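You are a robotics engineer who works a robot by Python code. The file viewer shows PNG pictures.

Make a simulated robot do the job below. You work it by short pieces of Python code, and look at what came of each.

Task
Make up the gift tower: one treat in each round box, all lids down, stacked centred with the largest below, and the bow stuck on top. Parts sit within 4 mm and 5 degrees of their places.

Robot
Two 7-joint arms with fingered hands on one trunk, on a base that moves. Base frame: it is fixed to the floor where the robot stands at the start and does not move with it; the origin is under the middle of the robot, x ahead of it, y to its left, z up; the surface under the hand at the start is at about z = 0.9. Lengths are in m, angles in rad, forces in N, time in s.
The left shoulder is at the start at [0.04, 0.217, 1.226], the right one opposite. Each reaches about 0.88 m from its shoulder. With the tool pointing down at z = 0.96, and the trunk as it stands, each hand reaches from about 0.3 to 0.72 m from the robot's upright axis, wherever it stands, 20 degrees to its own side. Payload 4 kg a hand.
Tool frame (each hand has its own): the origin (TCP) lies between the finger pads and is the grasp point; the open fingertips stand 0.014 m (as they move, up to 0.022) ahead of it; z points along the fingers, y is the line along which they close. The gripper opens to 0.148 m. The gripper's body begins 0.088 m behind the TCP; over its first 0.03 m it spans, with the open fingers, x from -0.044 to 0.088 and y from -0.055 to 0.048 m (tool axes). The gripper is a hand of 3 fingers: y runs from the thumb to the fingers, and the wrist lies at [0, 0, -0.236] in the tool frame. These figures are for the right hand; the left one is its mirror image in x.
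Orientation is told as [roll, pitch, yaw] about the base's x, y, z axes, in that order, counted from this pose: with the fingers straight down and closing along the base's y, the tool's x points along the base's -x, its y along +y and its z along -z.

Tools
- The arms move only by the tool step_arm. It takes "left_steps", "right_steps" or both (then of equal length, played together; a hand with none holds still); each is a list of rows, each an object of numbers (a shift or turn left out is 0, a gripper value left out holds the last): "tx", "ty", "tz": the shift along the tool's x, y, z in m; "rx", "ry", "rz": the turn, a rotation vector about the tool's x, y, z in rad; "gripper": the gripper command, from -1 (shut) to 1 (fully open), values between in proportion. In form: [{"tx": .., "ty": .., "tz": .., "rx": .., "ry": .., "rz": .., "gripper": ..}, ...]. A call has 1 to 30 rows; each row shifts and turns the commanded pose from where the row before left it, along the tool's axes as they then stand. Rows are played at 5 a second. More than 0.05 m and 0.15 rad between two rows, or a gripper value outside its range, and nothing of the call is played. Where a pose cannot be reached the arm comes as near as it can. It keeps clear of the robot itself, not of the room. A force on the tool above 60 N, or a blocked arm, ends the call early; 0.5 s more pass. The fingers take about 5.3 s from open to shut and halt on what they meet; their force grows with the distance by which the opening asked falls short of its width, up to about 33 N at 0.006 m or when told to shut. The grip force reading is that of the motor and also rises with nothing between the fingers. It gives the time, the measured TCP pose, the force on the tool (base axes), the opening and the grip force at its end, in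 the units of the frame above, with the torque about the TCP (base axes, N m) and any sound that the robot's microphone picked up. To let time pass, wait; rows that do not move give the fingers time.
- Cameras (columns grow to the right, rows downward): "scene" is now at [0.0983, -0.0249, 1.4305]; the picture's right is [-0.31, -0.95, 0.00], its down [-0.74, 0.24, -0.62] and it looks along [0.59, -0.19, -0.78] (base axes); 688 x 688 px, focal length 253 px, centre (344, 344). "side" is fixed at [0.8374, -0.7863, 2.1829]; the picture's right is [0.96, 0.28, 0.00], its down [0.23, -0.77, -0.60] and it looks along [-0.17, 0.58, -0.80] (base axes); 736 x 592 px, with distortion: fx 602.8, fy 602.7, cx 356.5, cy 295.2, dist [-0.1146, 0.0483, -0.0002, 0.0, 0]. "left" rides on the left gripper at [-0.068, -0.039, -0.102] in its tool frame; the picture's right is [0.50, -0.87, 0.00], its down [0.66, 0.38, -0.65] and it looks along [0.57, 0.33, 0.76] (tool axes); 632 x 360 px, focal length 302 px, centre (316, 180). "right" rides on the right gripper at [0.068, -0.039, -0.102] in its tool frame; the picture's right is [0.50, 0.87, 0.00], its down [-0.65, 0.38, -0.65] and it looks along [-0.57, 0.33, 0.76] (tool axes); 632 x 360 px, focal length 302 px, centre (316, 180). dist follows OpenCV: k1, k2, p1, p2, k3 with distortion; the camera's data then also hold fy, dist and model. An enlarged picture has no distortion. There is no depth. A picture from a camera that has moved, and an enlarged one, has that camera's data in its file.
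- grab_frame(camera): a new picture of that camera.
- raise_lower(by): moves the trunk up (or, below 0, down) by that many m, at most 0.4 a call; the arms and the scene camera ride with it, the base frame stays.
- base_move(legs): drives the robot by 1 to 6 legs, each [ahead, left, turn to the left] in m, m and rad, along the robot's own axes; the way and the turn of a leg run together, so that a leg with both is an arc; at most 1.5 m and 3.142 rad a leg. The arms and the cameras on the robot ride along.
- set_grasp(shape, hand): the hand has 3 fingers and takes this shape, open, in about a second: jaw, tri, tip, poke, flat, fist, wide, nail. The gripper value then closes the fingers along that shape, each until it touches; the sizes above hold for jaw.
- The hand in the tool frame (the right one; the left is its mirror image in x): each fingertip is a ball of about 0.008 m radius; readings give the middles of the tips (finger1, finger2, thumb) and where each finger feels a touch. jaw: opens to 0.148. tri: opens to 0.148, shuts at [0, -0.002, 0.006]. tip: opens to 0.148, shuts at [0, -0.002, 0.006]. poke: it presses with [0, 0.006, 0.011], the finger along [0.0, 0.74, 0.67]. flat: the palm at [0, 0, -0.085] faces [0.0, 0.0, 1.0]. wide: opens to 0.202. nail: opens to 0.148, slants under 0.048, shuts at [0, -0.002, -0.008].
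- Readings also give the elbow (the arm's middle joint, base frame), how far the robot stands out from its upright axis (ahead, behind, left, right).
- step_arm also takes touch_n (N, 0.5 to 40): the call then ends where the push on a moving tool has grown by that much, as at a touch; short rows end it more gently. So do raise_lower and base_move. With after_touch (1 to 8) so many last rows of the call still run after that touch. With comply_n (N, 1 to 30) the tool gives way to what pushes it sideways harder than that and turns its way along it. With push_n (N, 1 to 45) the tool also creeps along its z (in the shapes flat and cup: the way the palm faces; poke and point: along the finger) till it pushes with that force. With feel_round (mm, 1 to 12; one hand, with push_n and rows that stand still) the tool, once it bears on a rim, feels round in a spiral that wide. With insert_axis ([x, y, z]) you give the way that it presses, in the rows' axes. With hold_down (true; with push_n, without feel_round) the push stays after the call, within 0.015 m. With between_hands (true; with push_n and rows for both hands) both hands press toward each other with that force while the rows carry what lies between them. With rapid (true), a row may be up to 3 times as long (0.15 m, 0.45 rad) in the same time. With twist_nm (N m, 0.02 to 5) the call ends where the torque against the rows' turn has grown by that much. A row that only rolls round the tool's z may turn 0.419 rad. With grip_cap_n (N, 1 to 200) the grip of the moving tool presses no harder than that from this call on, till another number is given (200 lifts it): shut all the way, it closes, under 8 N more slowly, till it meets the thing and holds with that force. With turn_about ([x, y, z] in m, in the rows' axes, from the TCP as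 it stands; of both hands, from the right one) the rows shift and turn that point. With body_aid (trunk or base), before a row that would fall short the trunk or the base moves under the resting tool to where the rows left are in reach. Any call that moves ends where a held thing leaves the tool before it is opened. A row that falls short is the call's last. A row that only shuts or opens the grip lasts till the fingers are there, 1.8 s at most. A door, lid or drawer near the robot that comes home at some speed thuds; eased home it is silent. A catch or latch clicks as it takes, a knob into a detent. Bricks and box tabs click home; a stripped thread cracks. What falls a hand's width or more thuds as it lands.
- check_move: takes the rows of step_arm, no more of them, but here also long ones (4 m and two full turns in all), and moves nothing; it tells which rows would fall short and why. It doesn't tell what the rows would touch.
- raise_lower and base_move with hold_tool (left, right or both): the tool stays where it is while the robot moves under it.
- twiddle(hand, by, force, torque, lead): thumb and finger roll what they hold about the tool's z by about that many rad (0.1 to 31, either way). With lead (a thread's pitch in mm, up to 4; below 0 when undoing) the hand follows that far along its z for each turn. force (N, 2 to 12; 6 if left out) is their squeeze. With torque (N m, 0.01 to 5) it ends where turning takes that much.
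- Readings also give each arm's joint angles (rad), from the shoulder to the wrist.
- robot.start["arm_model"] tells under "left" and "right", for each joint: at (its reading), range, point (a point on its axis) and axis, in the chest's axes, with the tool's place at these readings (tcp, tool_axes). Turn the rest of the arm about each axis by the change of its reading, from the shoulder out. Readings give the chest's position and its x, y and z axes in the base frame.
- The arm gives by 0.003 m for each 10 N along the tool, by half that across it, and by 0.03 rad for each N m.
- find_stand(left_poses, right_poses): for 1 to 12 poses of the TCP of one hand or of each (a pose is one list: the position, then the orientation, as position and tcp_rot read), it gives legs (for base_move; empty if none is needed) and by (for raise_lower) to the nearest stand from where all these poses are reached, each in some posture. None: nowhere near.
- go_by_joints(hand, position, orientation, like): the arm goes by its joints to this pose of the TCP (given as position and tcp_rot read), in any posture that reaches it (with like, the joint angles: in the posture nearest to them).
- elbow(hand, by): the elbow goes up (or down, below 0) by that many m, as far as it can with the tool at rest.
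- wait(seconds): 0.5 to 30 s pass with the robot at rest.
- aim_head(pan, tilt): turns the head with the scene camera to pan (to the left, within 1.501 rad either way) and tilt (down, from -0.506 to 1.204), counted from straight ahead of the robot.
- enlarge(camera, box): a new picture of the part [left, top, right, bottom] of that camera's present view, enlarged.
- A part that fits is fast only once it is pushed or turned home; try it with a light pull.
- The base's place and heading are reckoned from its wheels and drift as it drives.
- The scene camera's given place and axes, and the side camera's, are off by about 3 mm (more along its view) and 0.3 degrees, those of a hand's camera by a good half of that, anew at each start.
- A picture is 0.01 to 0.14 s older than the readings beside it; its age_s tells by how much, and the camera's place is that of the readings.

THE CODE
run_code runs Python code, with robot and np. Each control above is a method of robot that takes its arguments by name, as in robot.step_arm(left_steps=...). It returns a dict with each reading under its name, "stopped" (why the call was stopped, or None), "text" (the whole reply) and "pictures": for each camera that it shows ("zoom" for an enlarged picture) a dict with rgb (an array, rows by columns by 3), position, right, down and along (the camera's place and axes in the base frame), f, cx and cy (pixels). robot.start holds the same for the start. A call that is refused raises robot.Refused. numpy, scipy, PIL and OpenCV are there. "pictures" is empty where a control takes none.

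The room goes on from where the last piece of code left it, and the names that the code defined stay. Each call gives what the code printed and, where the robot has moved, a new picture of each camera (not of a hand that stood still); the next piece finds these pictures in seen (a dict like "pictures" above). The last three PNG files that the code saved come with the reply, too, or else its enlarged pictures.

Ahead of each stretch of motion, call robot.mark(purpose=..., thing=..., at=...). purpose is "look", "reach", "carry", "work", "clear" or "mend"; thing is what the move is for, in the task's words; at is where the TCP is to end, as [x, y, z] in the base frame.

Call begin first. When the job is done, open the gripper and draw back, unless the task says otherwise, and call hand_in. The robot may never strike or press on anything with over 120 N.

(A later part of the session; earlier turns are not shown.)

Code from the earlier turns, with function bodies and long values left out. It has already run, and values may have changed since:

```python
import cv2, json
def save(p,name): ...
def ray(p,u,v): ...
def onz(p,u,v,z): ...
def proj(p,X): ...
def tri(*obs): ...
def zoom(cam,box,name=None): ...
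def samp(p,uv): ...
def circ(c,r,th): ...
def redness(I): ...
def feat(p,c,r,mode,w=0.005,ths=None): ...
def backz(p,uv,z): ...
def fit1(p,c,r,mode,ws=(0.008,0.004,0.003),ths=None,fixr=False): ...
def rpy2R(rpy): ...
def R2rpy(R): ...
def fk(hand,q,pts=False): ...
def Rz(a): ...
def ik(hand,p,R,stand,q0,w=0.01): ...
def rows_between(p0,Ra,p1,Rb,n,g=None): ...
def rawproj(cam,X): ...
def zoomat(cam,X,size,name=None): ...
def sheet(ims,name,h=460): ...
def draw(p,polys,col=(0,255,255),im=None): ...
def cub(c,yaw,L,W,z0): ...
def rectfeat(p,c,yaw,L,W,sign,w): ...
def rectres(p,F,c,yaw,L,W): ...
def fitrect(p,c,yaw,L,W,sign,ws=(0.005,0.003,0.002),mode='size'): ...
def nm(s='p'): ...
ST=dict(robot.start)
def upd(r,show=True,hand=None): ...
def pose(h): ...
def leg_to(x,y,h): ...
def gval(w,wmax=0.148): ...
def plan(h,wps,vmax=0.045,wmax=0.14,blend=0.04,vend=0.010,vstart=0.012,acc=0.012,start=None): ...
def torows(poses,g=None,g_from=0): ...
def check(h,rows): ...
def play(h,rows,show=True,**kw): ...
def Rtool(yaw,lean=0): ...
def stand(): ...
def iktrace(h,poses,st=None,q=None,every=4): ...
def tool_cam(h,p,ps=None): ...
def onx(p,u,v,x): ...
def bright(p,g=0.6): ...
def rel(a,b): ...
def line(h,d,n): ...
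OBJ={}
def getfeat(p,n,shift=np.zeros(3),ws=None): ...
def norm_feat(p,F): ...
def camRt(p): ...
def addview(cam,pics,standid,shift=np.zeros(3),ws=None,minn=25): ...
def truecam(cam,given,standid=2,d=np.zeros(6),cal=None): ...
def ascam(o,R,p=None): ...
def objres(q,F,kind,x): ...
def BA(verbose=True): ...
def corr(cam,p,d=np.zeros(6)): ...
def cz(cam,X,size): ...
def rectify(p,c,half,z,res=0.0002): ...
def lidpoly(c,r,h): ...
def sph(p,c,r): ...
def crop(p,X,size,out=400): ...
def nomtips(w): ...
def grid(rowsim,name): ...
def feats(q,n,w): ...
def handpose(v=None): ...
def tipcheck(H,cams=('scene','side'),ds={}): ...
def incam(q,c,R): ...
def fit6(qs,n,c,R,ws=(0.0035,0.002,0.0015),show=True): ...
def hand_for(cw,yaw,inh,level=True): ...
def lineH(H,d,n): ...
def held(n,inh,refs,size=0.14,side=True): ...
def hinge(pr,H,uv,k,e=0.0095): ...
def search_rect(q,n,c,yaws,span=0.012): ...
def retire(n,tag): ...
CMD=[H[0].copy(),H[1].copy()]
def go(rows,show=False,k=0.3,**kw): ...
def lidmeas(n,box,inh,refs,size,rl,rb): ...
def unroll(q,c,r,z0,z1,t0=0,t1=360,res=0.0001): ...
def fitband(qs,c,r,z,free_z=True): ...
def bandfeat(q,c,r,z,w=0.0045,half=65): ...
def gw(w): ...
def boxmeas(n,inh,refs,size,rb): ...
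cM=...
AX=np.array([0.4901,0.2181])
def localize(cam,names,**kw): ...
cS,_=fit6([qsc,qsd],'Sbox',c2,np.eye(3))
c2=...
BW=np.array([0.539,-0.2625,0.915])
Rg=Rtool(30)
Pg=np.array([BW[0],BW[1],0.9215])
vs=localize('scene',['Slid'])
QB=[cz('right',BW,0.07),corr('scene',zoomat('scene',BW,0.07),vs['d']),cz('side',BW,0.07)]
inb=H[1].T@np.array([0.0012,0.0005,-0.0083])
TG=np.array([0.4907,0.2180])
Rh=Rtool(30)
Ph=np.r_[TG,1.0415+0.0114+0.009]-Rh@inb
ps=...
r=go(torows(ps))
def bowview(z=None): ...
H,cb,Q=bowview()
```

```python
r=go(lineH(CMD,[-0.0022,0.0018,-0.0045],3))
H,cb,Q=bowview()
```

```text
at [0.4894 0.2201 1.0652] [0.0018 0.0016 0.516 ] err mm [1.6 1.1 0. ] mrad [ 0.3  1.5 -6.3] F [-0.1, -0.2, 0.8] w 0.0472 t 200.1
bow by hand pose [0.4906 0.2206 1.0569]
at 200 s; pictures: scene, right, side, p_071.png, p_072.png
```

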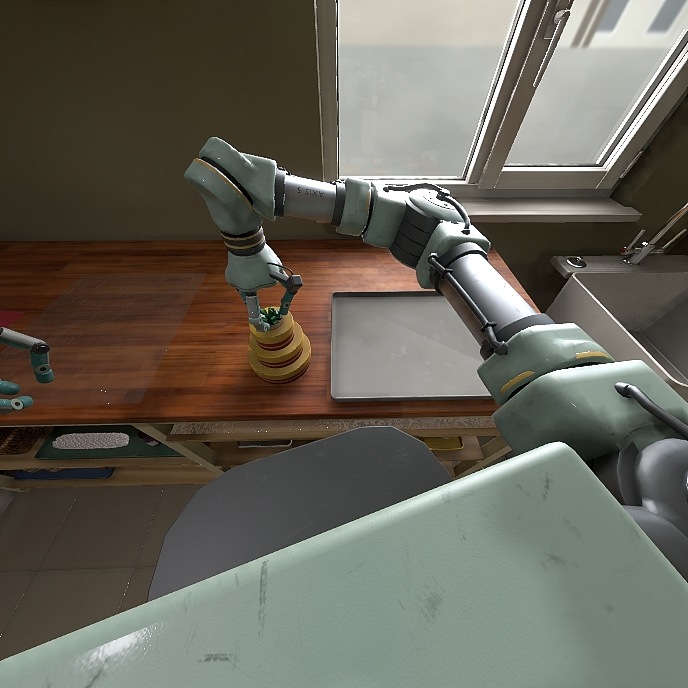

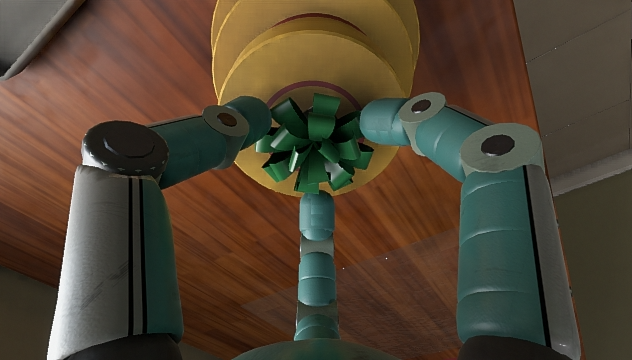

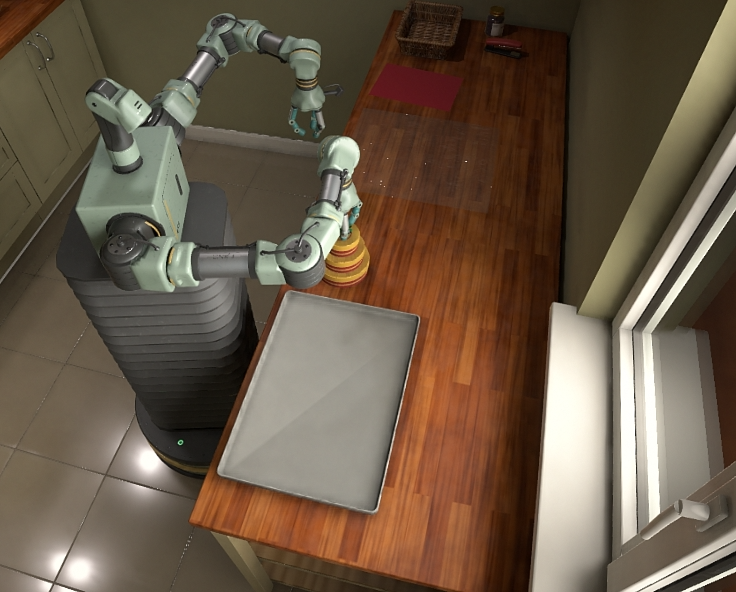

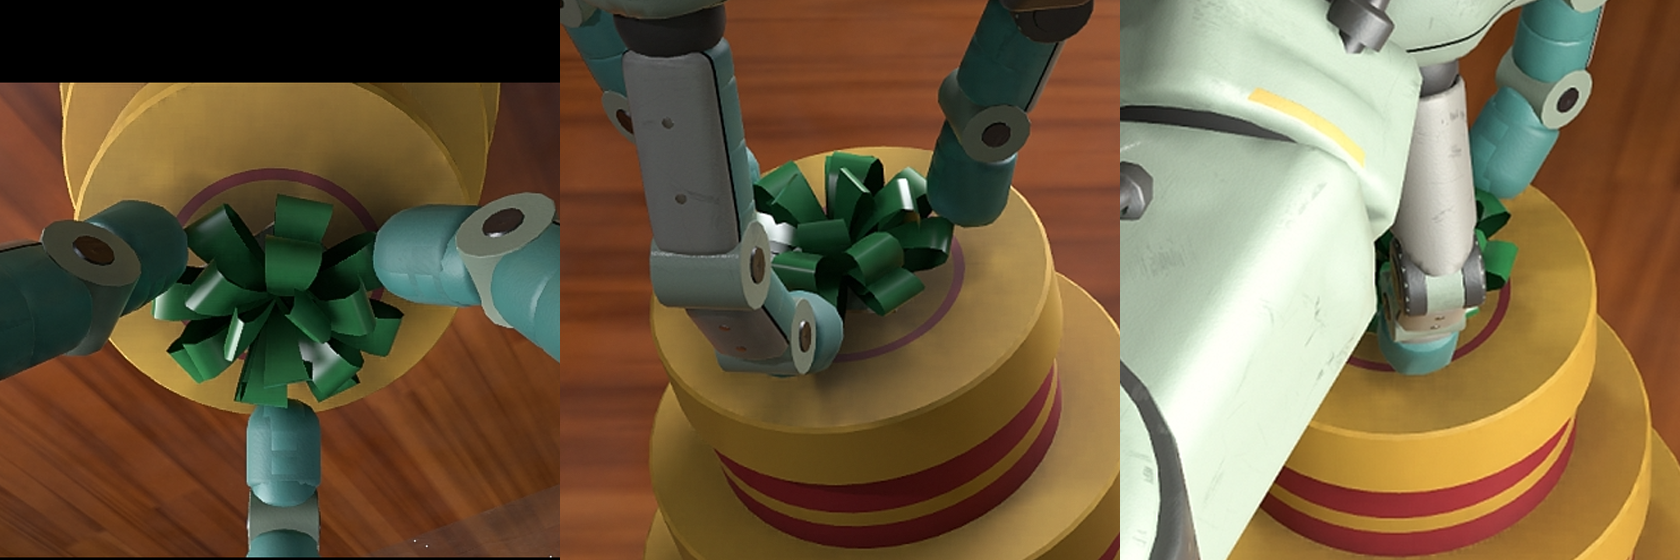

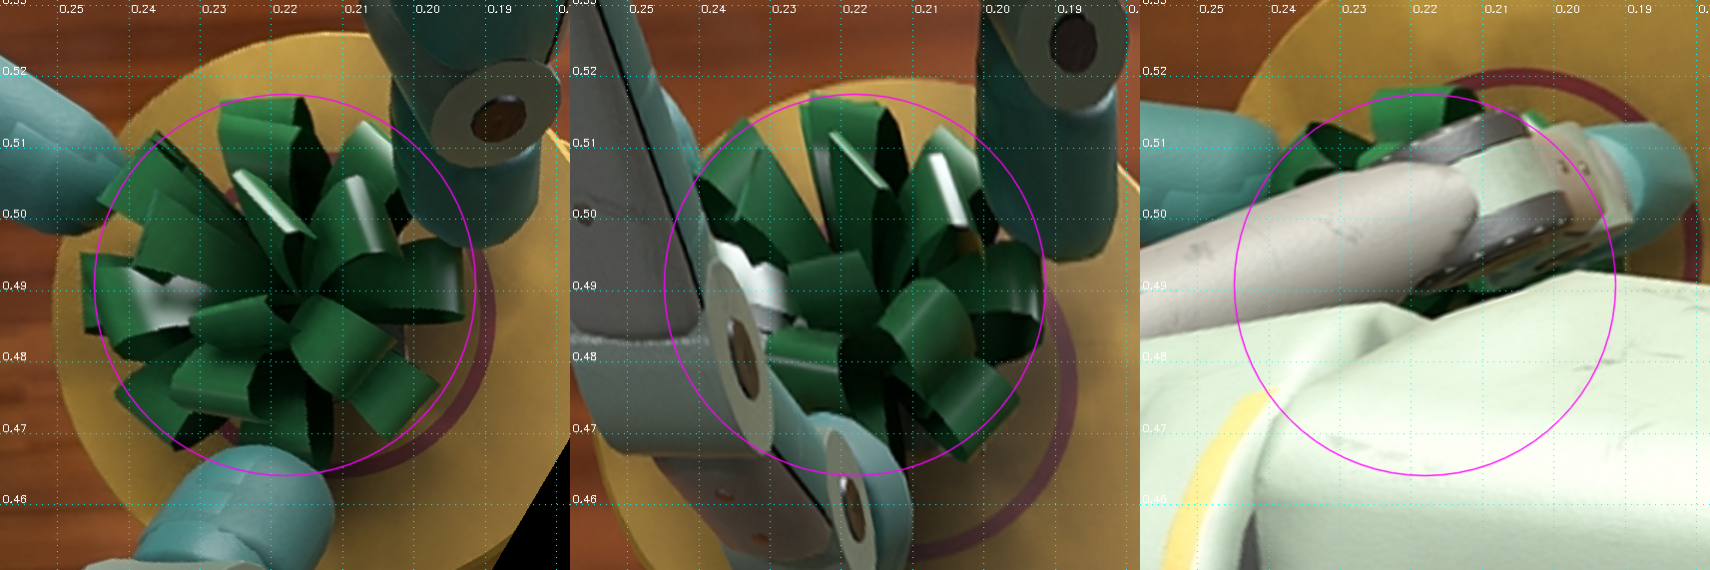

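```python
r=go(lineH(CMD,[0,-0.0005,-0.008],4),touch_n=3,grip_cap_n=20); zt=handpose()[0][2]
robot.mark(purpose='work',thing='bow',at=handpose()[0].tolist())
r=go([{} for _ in range(12)],push_n=14,k=0,show=True)
H,cb,Q=bowview(1.0529)
```

```text
STOPPED stopped in row 4 (right hand): the force on the tool changed by as much as was asked; the commanded pose now lies on the row's line, as far along as the tool got
at [0.4892 0.2194 1.0596] [0.0012 0.0004 0.5146] err mm [0.9 0.6 0. ] mrad [ 0.2 -0.3 -5.8] F [-0.3, 0.3, 0.8] w 0.0465 t 201.7
t: 204.3
right_position: [0.4899, 0.2208, 1.0583]
right_tcp_rot: [0.004, -0.005, 0.513]
right_wrist_force: [0.9, -1.4, 13.3]
right_mean force: [0.68, -0.65, 12.18]
right_torque: [-0.06, -0.04, -0.01]
right_gripper_width: 0.0468
right_gripper_force: 20.2
right_shape: wide
right_fingertips: [[0.0247, 0.0139, 0.0054], [-0.0279, 0.0152, 0.0046], [0.0011, -0.0306, 0.0062]]
right_touch: [[0.0214, 0.0105, 0.005], [-0.0244, 0.0137, 0.0053], [-0.0012, -0.0257, 0.0062]]
right_joint angles: [1.578, 0.168, -1.36, 1.527, -2.368, 2.222, 1.969]
right_elbow: [0.4917, -0.0569, 1.2341]
right joints allow a turn about the tool's z of: [1.222, -5.061]
robot x, y, heading: [0.024, 0.0368, 0.341]
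chest position: [0.0285, 0.0452, 1.226]
chest axes: [[0.9422, 0.3351, -0.0031], [-0.3351, 0.9422, -0.0015], [0.0024, 0.0025, 1.0]]
at [0.488  0.2188 1.0577] [ 0.0033 -0.0054  0.5142] err mm [-0.5 -0.2  0. ] mrad [ 4.9 -4.2 -4.5] F [0.9, -1.4, 13.3] w 0.0468 t 204.3
bow by hand pose [0.4893 0.2193 1.0494]
at 204 s; pictures: scene, right, side, p_073.png, p_074.png
```

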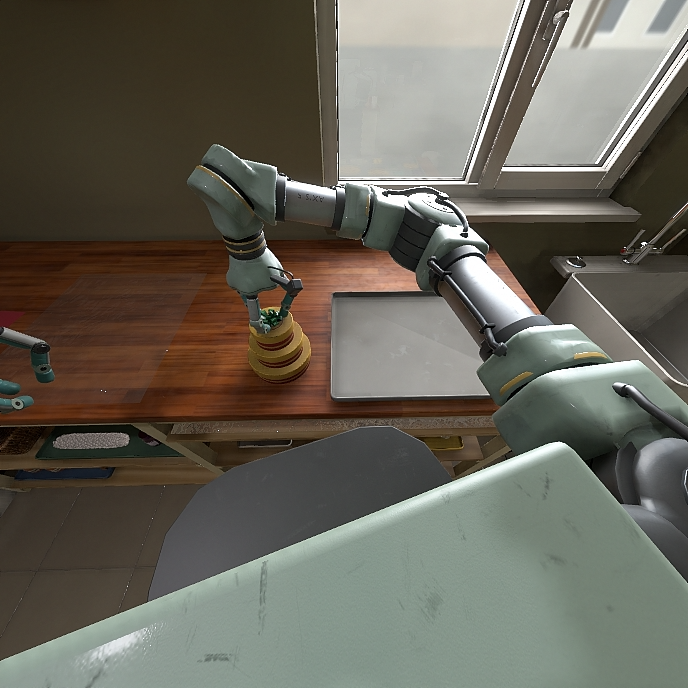

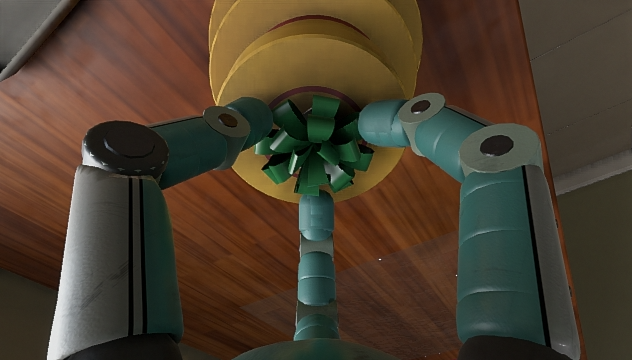

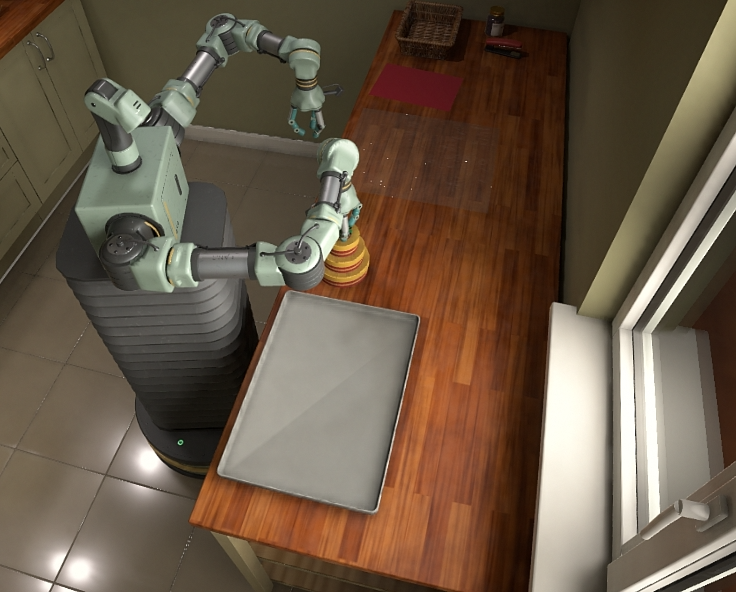

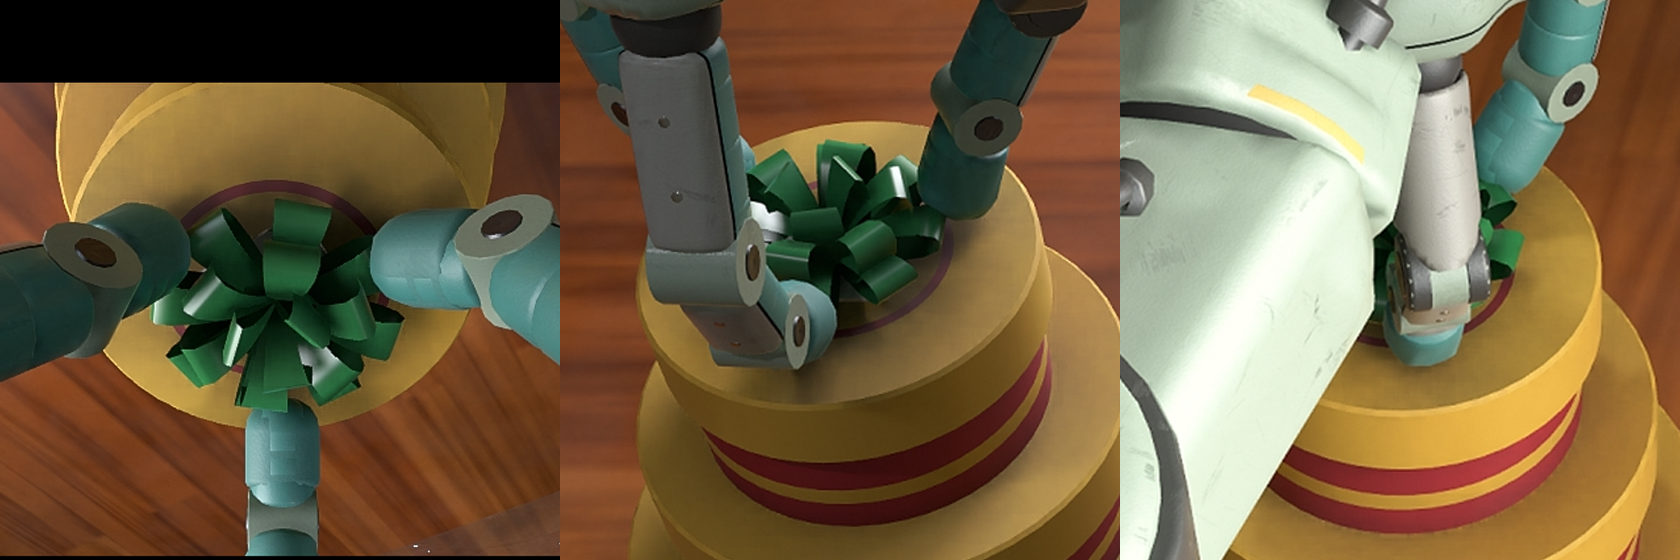

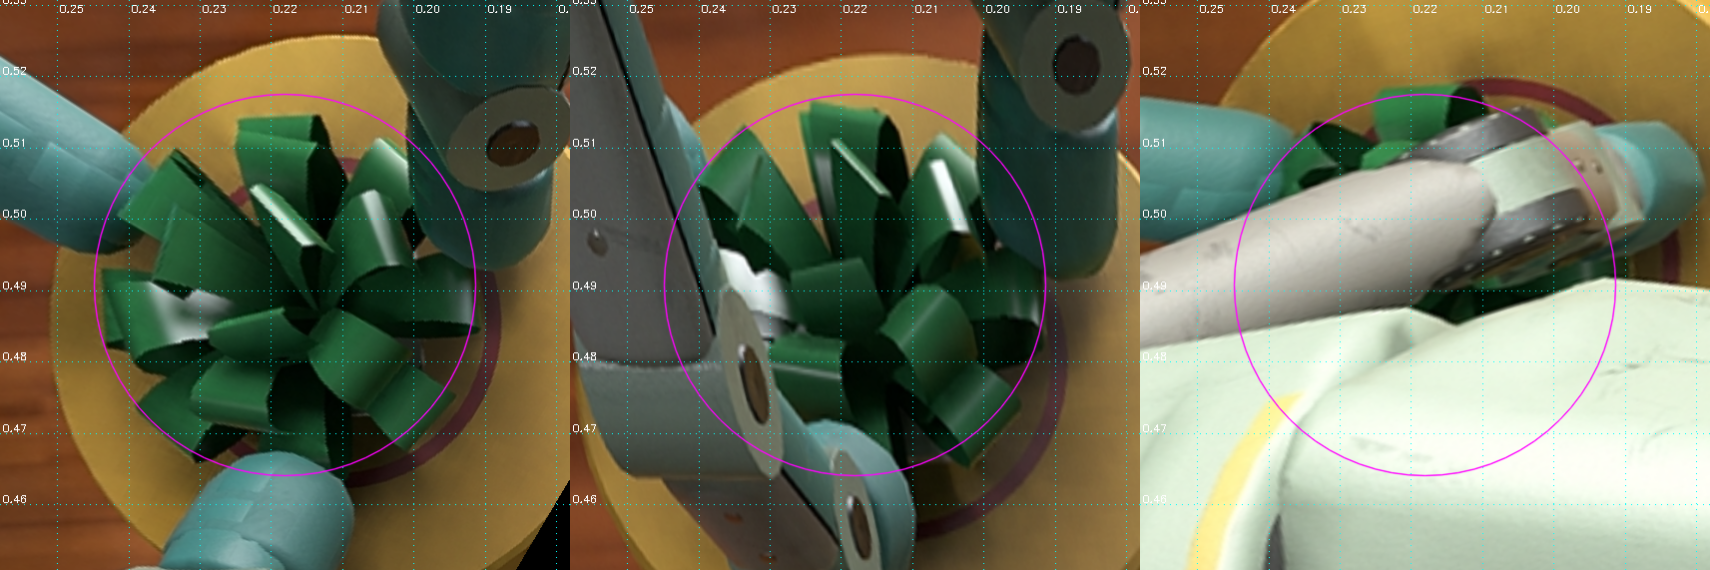

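```python
Q0=Q; pr0=robot.grab_frame(camera='right')['pictures']['right']
CMD[0][2]=1.0597-0.0085
r=go(lineH(CMD,[0,0,0.0135],5),k=0.3)
H,cb,Q=bowview(); pr1=robot.grab_frame(camera='right')['pictures']['right']
grid([[unroll(q,cS,0.041,0.99,1.04,140,280),unroll(p,cS,0.041,0.99,1.04,230,370)] for q,p in (Q0[1:],Q[1:])],nm())
```

```text
at [0.4881 0.2201 1.0652] [ 0.0026 -0.0031  0.5164] err mm [-0.4  1.1  0.5] mrad [ 3.2 -2.5 -2.2] F [-0.2, -0.2, 0.1] w 0.0468 t 205.7
bow by hand pose [0.4893 0.2206 1.0569]
at 206 s; pictures: scene, right, side, p_075.png, p_076.png, p_077.png
```

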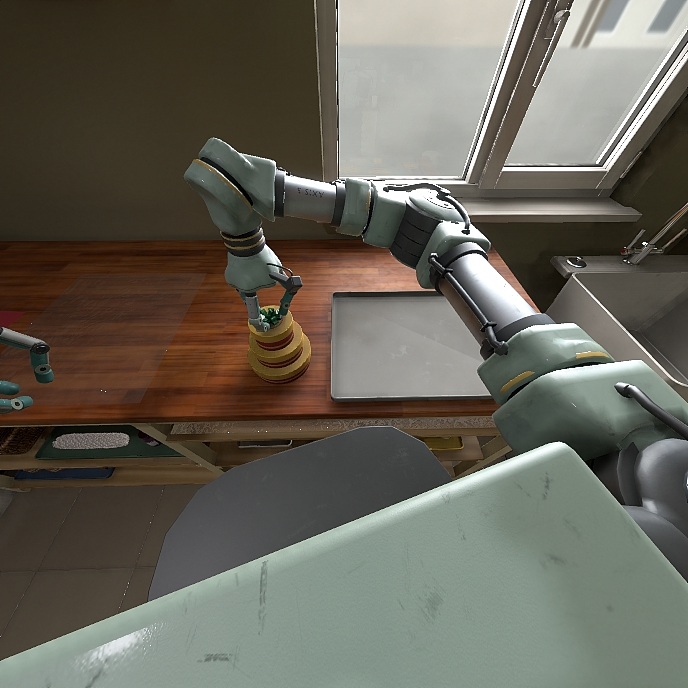

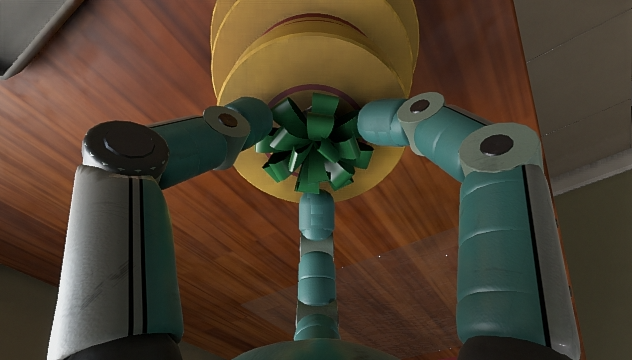

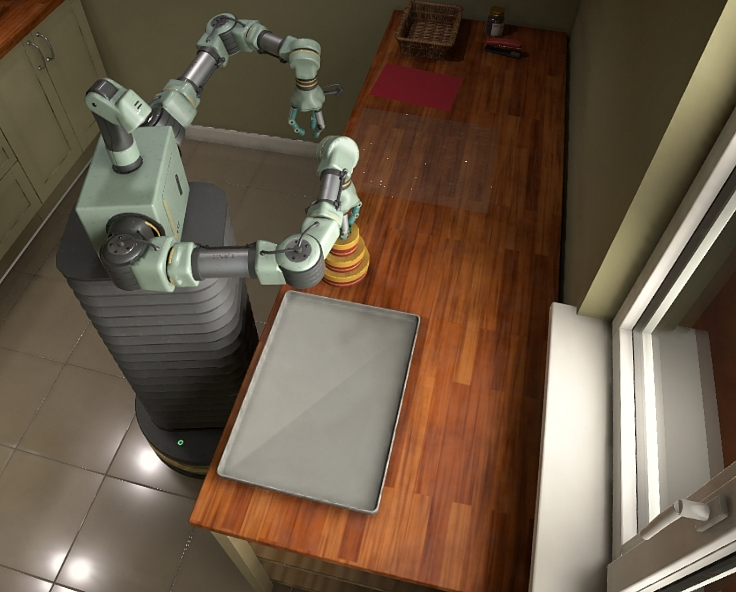

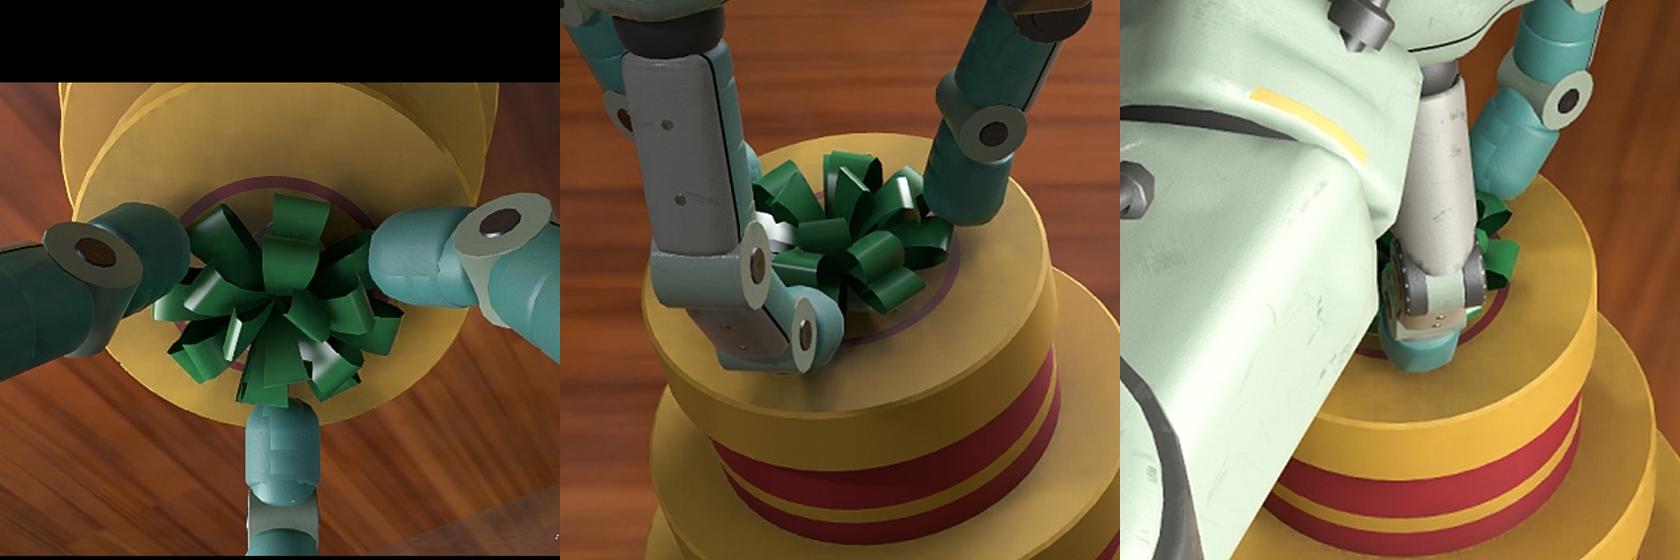

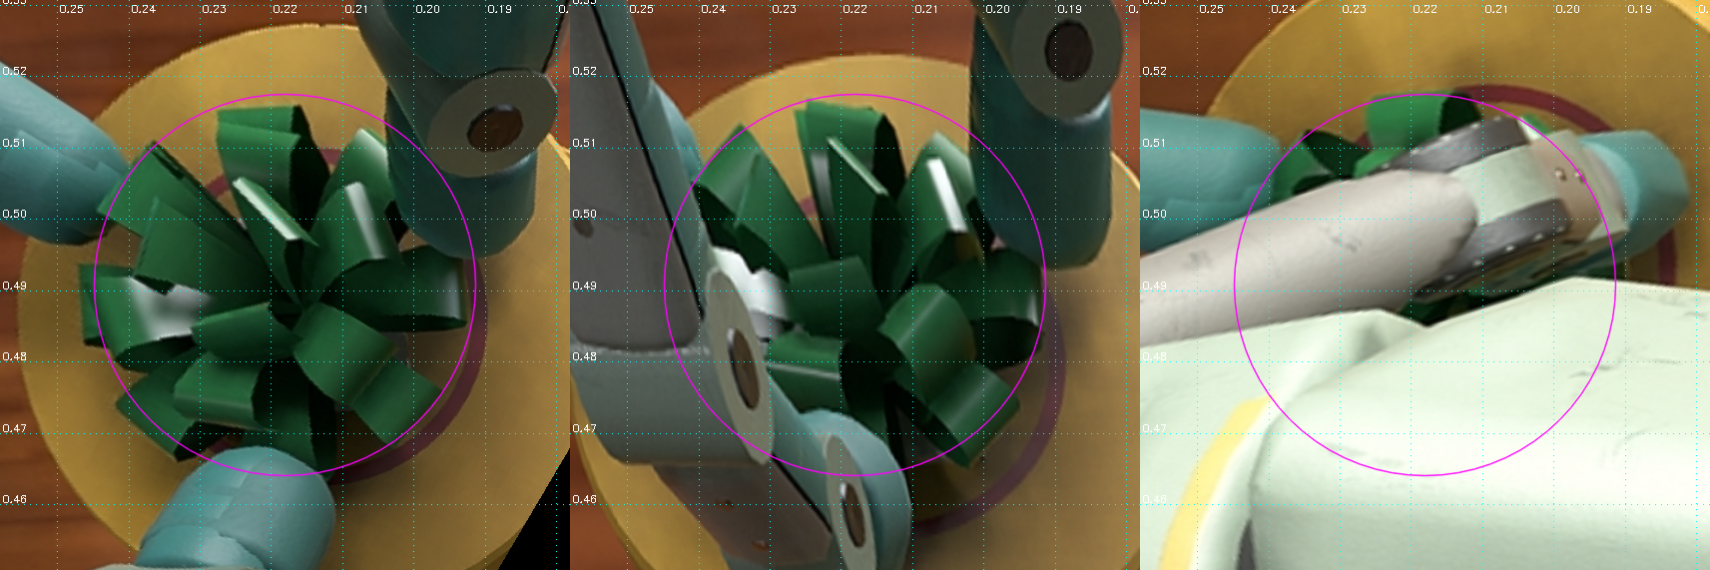

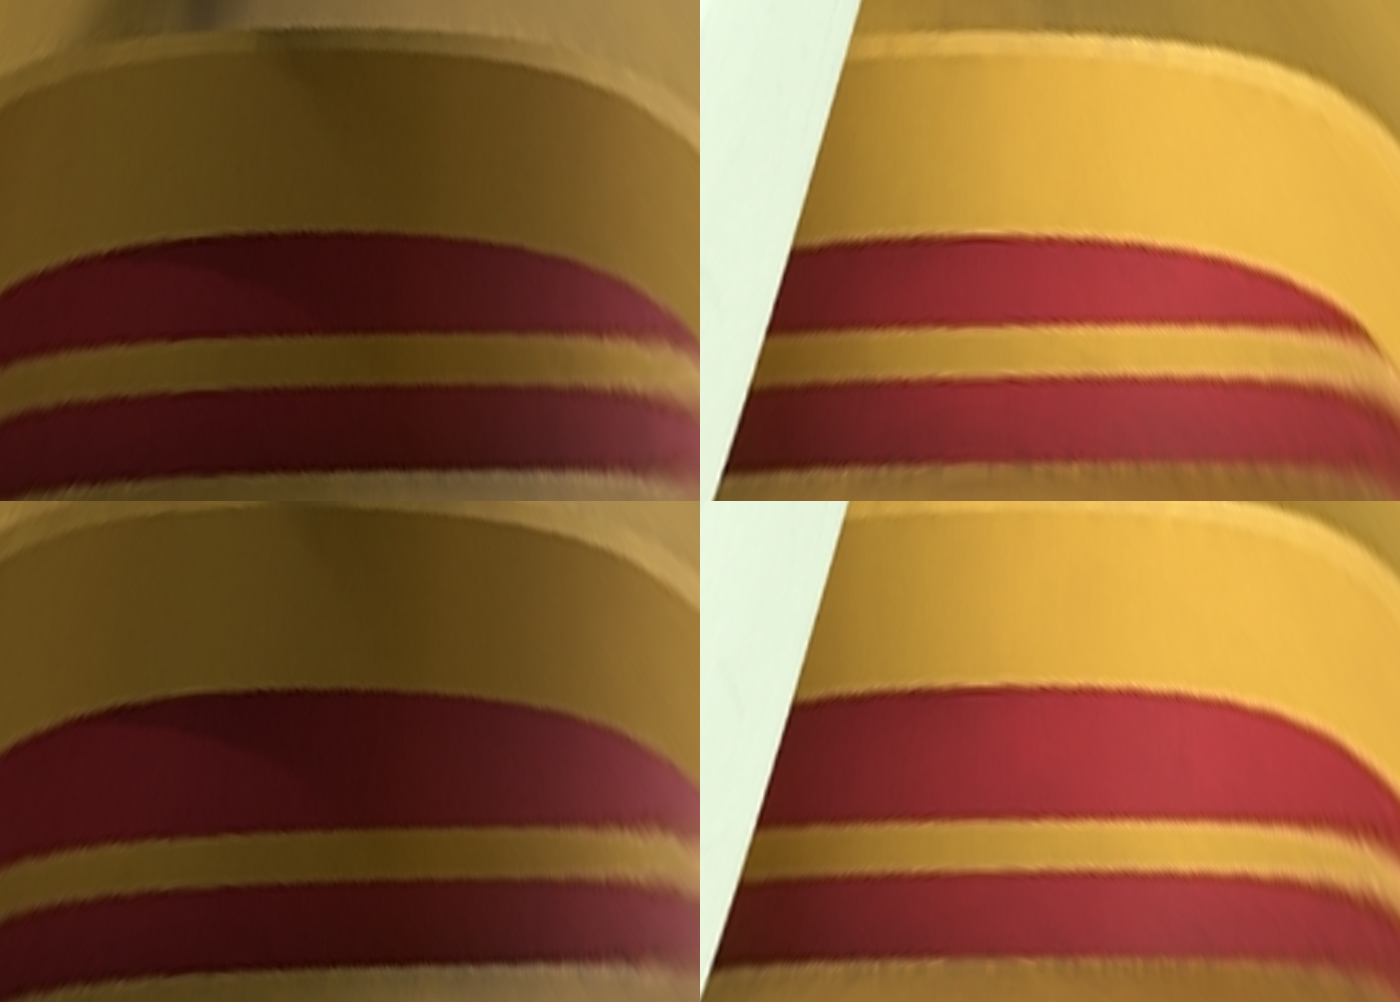

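```python
import inspect
robot.mark(purpose='work',thing='bow',at=[0.4885,0.2195,1.0595])
r=go(lineH(CMD,[0.0003,-0.0004,-0.009],4),touch_n=4)
print(r['stopped'])
X=np.array([0.4905,0.218,1.0])
qsc=corr('scene',zoomat('scene',X,0.22)); qsd=cz('side',X,0.22); qr=cz('right',np.array([0.4905,0.218,1.04]),0.14)
sheet([crop(q,X+[0,0,0.03],0.14,600) for q in (qsc,qsd,qr)],nm(),600)
print(fit6([qsc,qsd],'Slid',np.array([0.4907,0.218,1.0417]),np.eye(3)))
```

```text
STOPPED stopped in row 4 (right hand): the force on the tool changed by as much as was asked; the commanded pose now lies on the row's line, as far along as the tool got
at [0.4889 0.2187 1.0592] [ 0.0011 -0.0006  0.5152] err mm [ 0.2 -0.2  0. ] mrad [-0.3 -0.4 -2.8] F [-0.7, 0.2, 2.3] w 0.0468 t 207.3
stopped in row 4 (right hand): the force on the tool changed by as much as was asked; the commanded pose now lies on the row's line, as far along as the tool got
Slid at [0.489  0.2174 1.0419] rpy deg [0.75 4.61 0.08] med 1.158 inl 57 / 241
(array([0.489 , 0.2174, 1.0419]), array([[ 0.9968, -0.0003,  0.0804],
       [ 0.0014,  0.9999, -0.013 ],
       [-0.0804,  0.0131,  0.9967]]))
at 207 s; pictures: scene, right, side, p_078.png
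```

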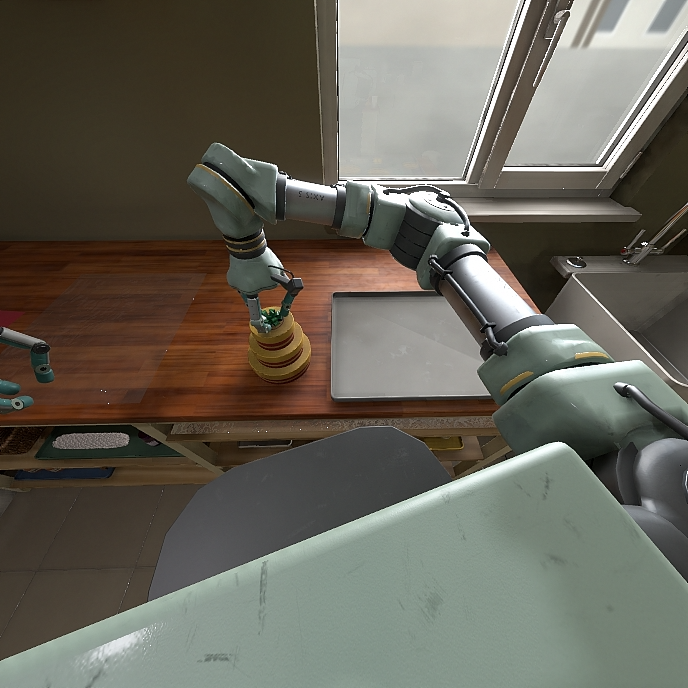

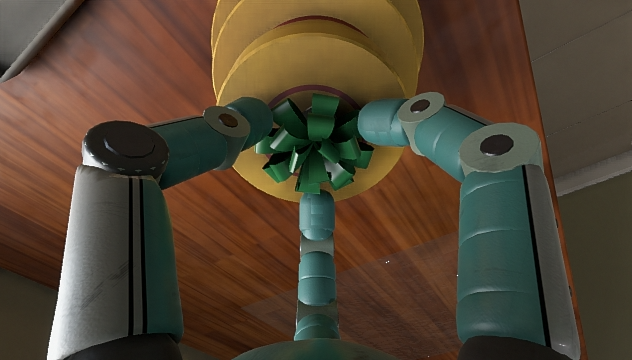

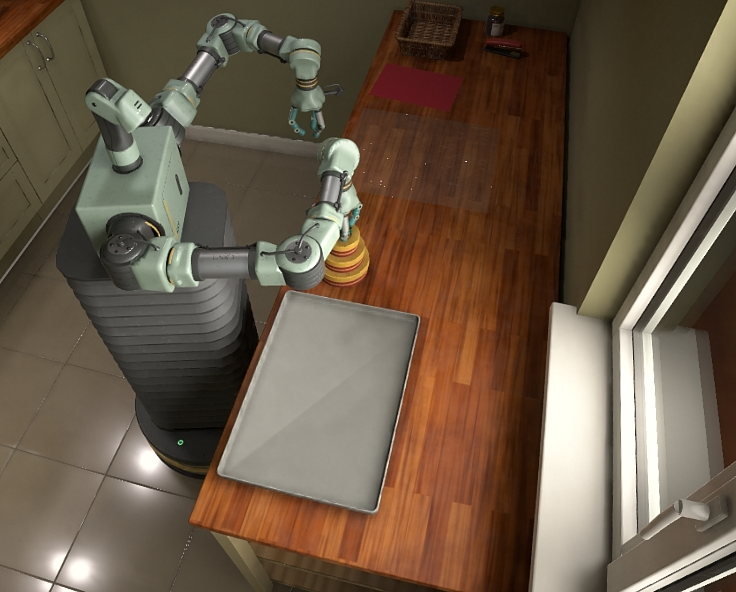

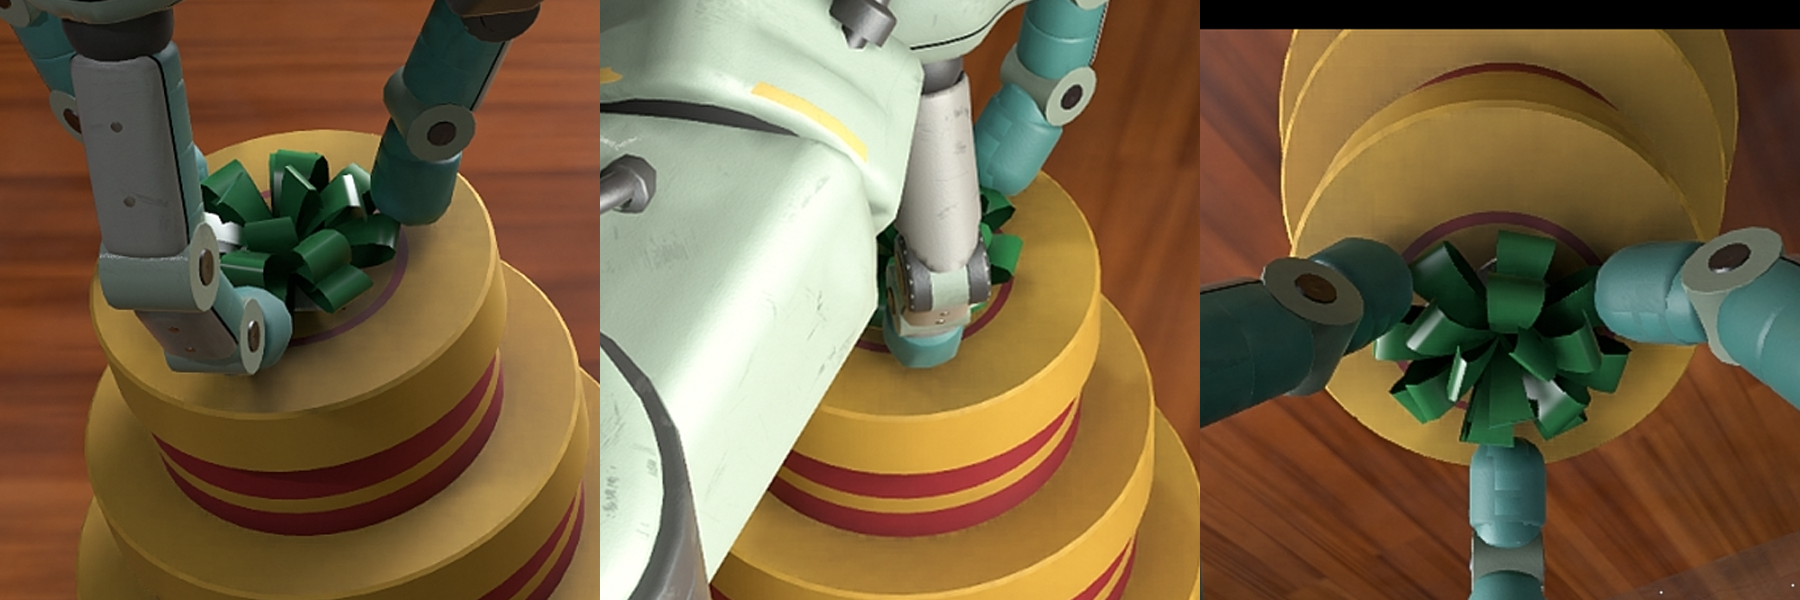

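```python
end=np.array([0.46,0.0,1.15])
ps=plan('right',[(CMD[0]+[0,0,0.085],CMD[1]),(end,Rtool(15))],vmax=0.04,vstart=0.008,blend=0.035,start=tuple(CMD))
rows=torows(ps,gw(0.10),4)
print(len(rows)); print(np.array([p for p,_ in ps]).round(3))
c=robot.check_move(right_steps=rows); print(c['text'][:400])
```

```text
10
[[0.489 0.219 1.059]
 [0.489 0.219 1.069]
 [0.489 0.219 1.091]
 [0.489 0.217 1.124]
 [0.484 0.186 1.145]
 [0.479 0.147 1.146]
 [0.474 0.107 1.147]
 [0.469 0.068 1.148]
 [0.464 0.033 1.149]
 [0.461 0.011 1.15 ]
 [0.46  0.    1.15 ]]
every row is in reach
right fingertips at the last pose, as now bent (base frame): [[0.432, 0.008, 1.144], [0.483, 0.023, 1.144], [0.468, -0.028, 1.143]]
at 207 s; pictures: scene, side
```

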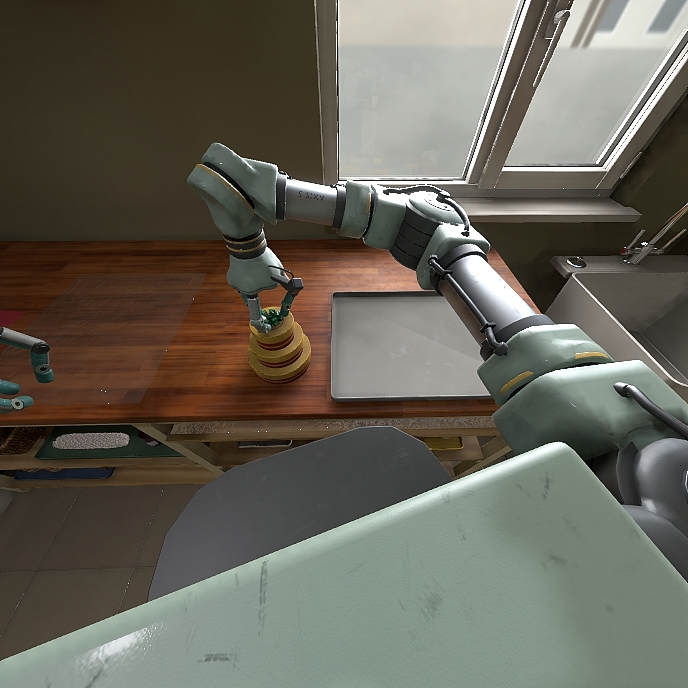

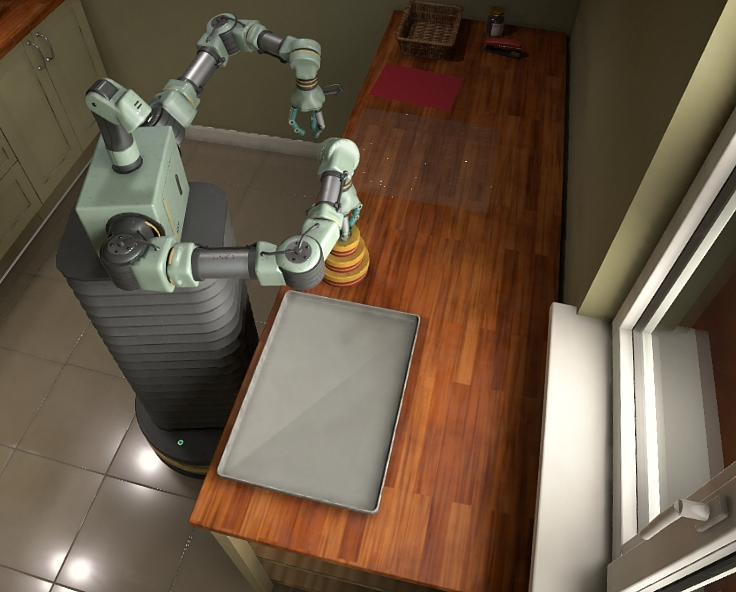

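```python
end=np.array([0.42,-0.01,1.15])
robot.mark(purpose='clear',thing='bow',at=[float(v) for v in end])
r=go([{'gripper':gw(0.072)}])
print(ST['right_fingertips'],ST.get('right_touch'))
if ST['right_gripper_width']>0.062:
    ps=plan('right',[(CMD[0]+[0,0,0.085],CMD[1]),(end,Rtool(15))],vmax=0.04,vstart=0.008,blend=0.035,start=tuple(CMD))
    rows=torows(ps,gw(0.12),3)
    c=robot.check_move(right_steps=rows); print(c['text'][:60])
    if c['text'].startswith('every row'): r=go(rows)
X=np.array([0.4905,0.218,0.985])
vs=localize('scene',[])
qsc=corr('scene',zoomat('scene',X,0.24),vs['d']); qsd=cz('side',X,0.24)
sheet([crop(q,X,0.22,800) for q in (qsc,qsd)],nm(),800)
```

```text
at [0.4887 0.2192 1.0589] [ 0.003  -0.0015  0.5154] err mm [-0.1  0.3 -0.3] mrad [ 1.9 -0.  -1.8] F [0.1, 0.1, -0.3] w 0.0718 t 208.6
[[0.038, 0.022, 0.0049], [-0.0385, 0.0209, 0.0058], [0.0001, -0.044, 0.0058]] [[0.0215, 0.0112, 0.0064], [-0.024, 0.0153, 0.0061], [-0.0005, -0.0268, 0.0065]]
every row is in reach
right fingertips at the last pose, as 
at [ 0.4182 -0.0128  1.1522] [-0.0008  0.0002  0.2675] err mm [-1.8 -2.8  2.2] mrad [-0.8 -0.   5.7] F [0.2, -0.2, -0.1] w 0.1197 t 211.4
at 211 s; pictures: scene, right, side, p_079.png
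```

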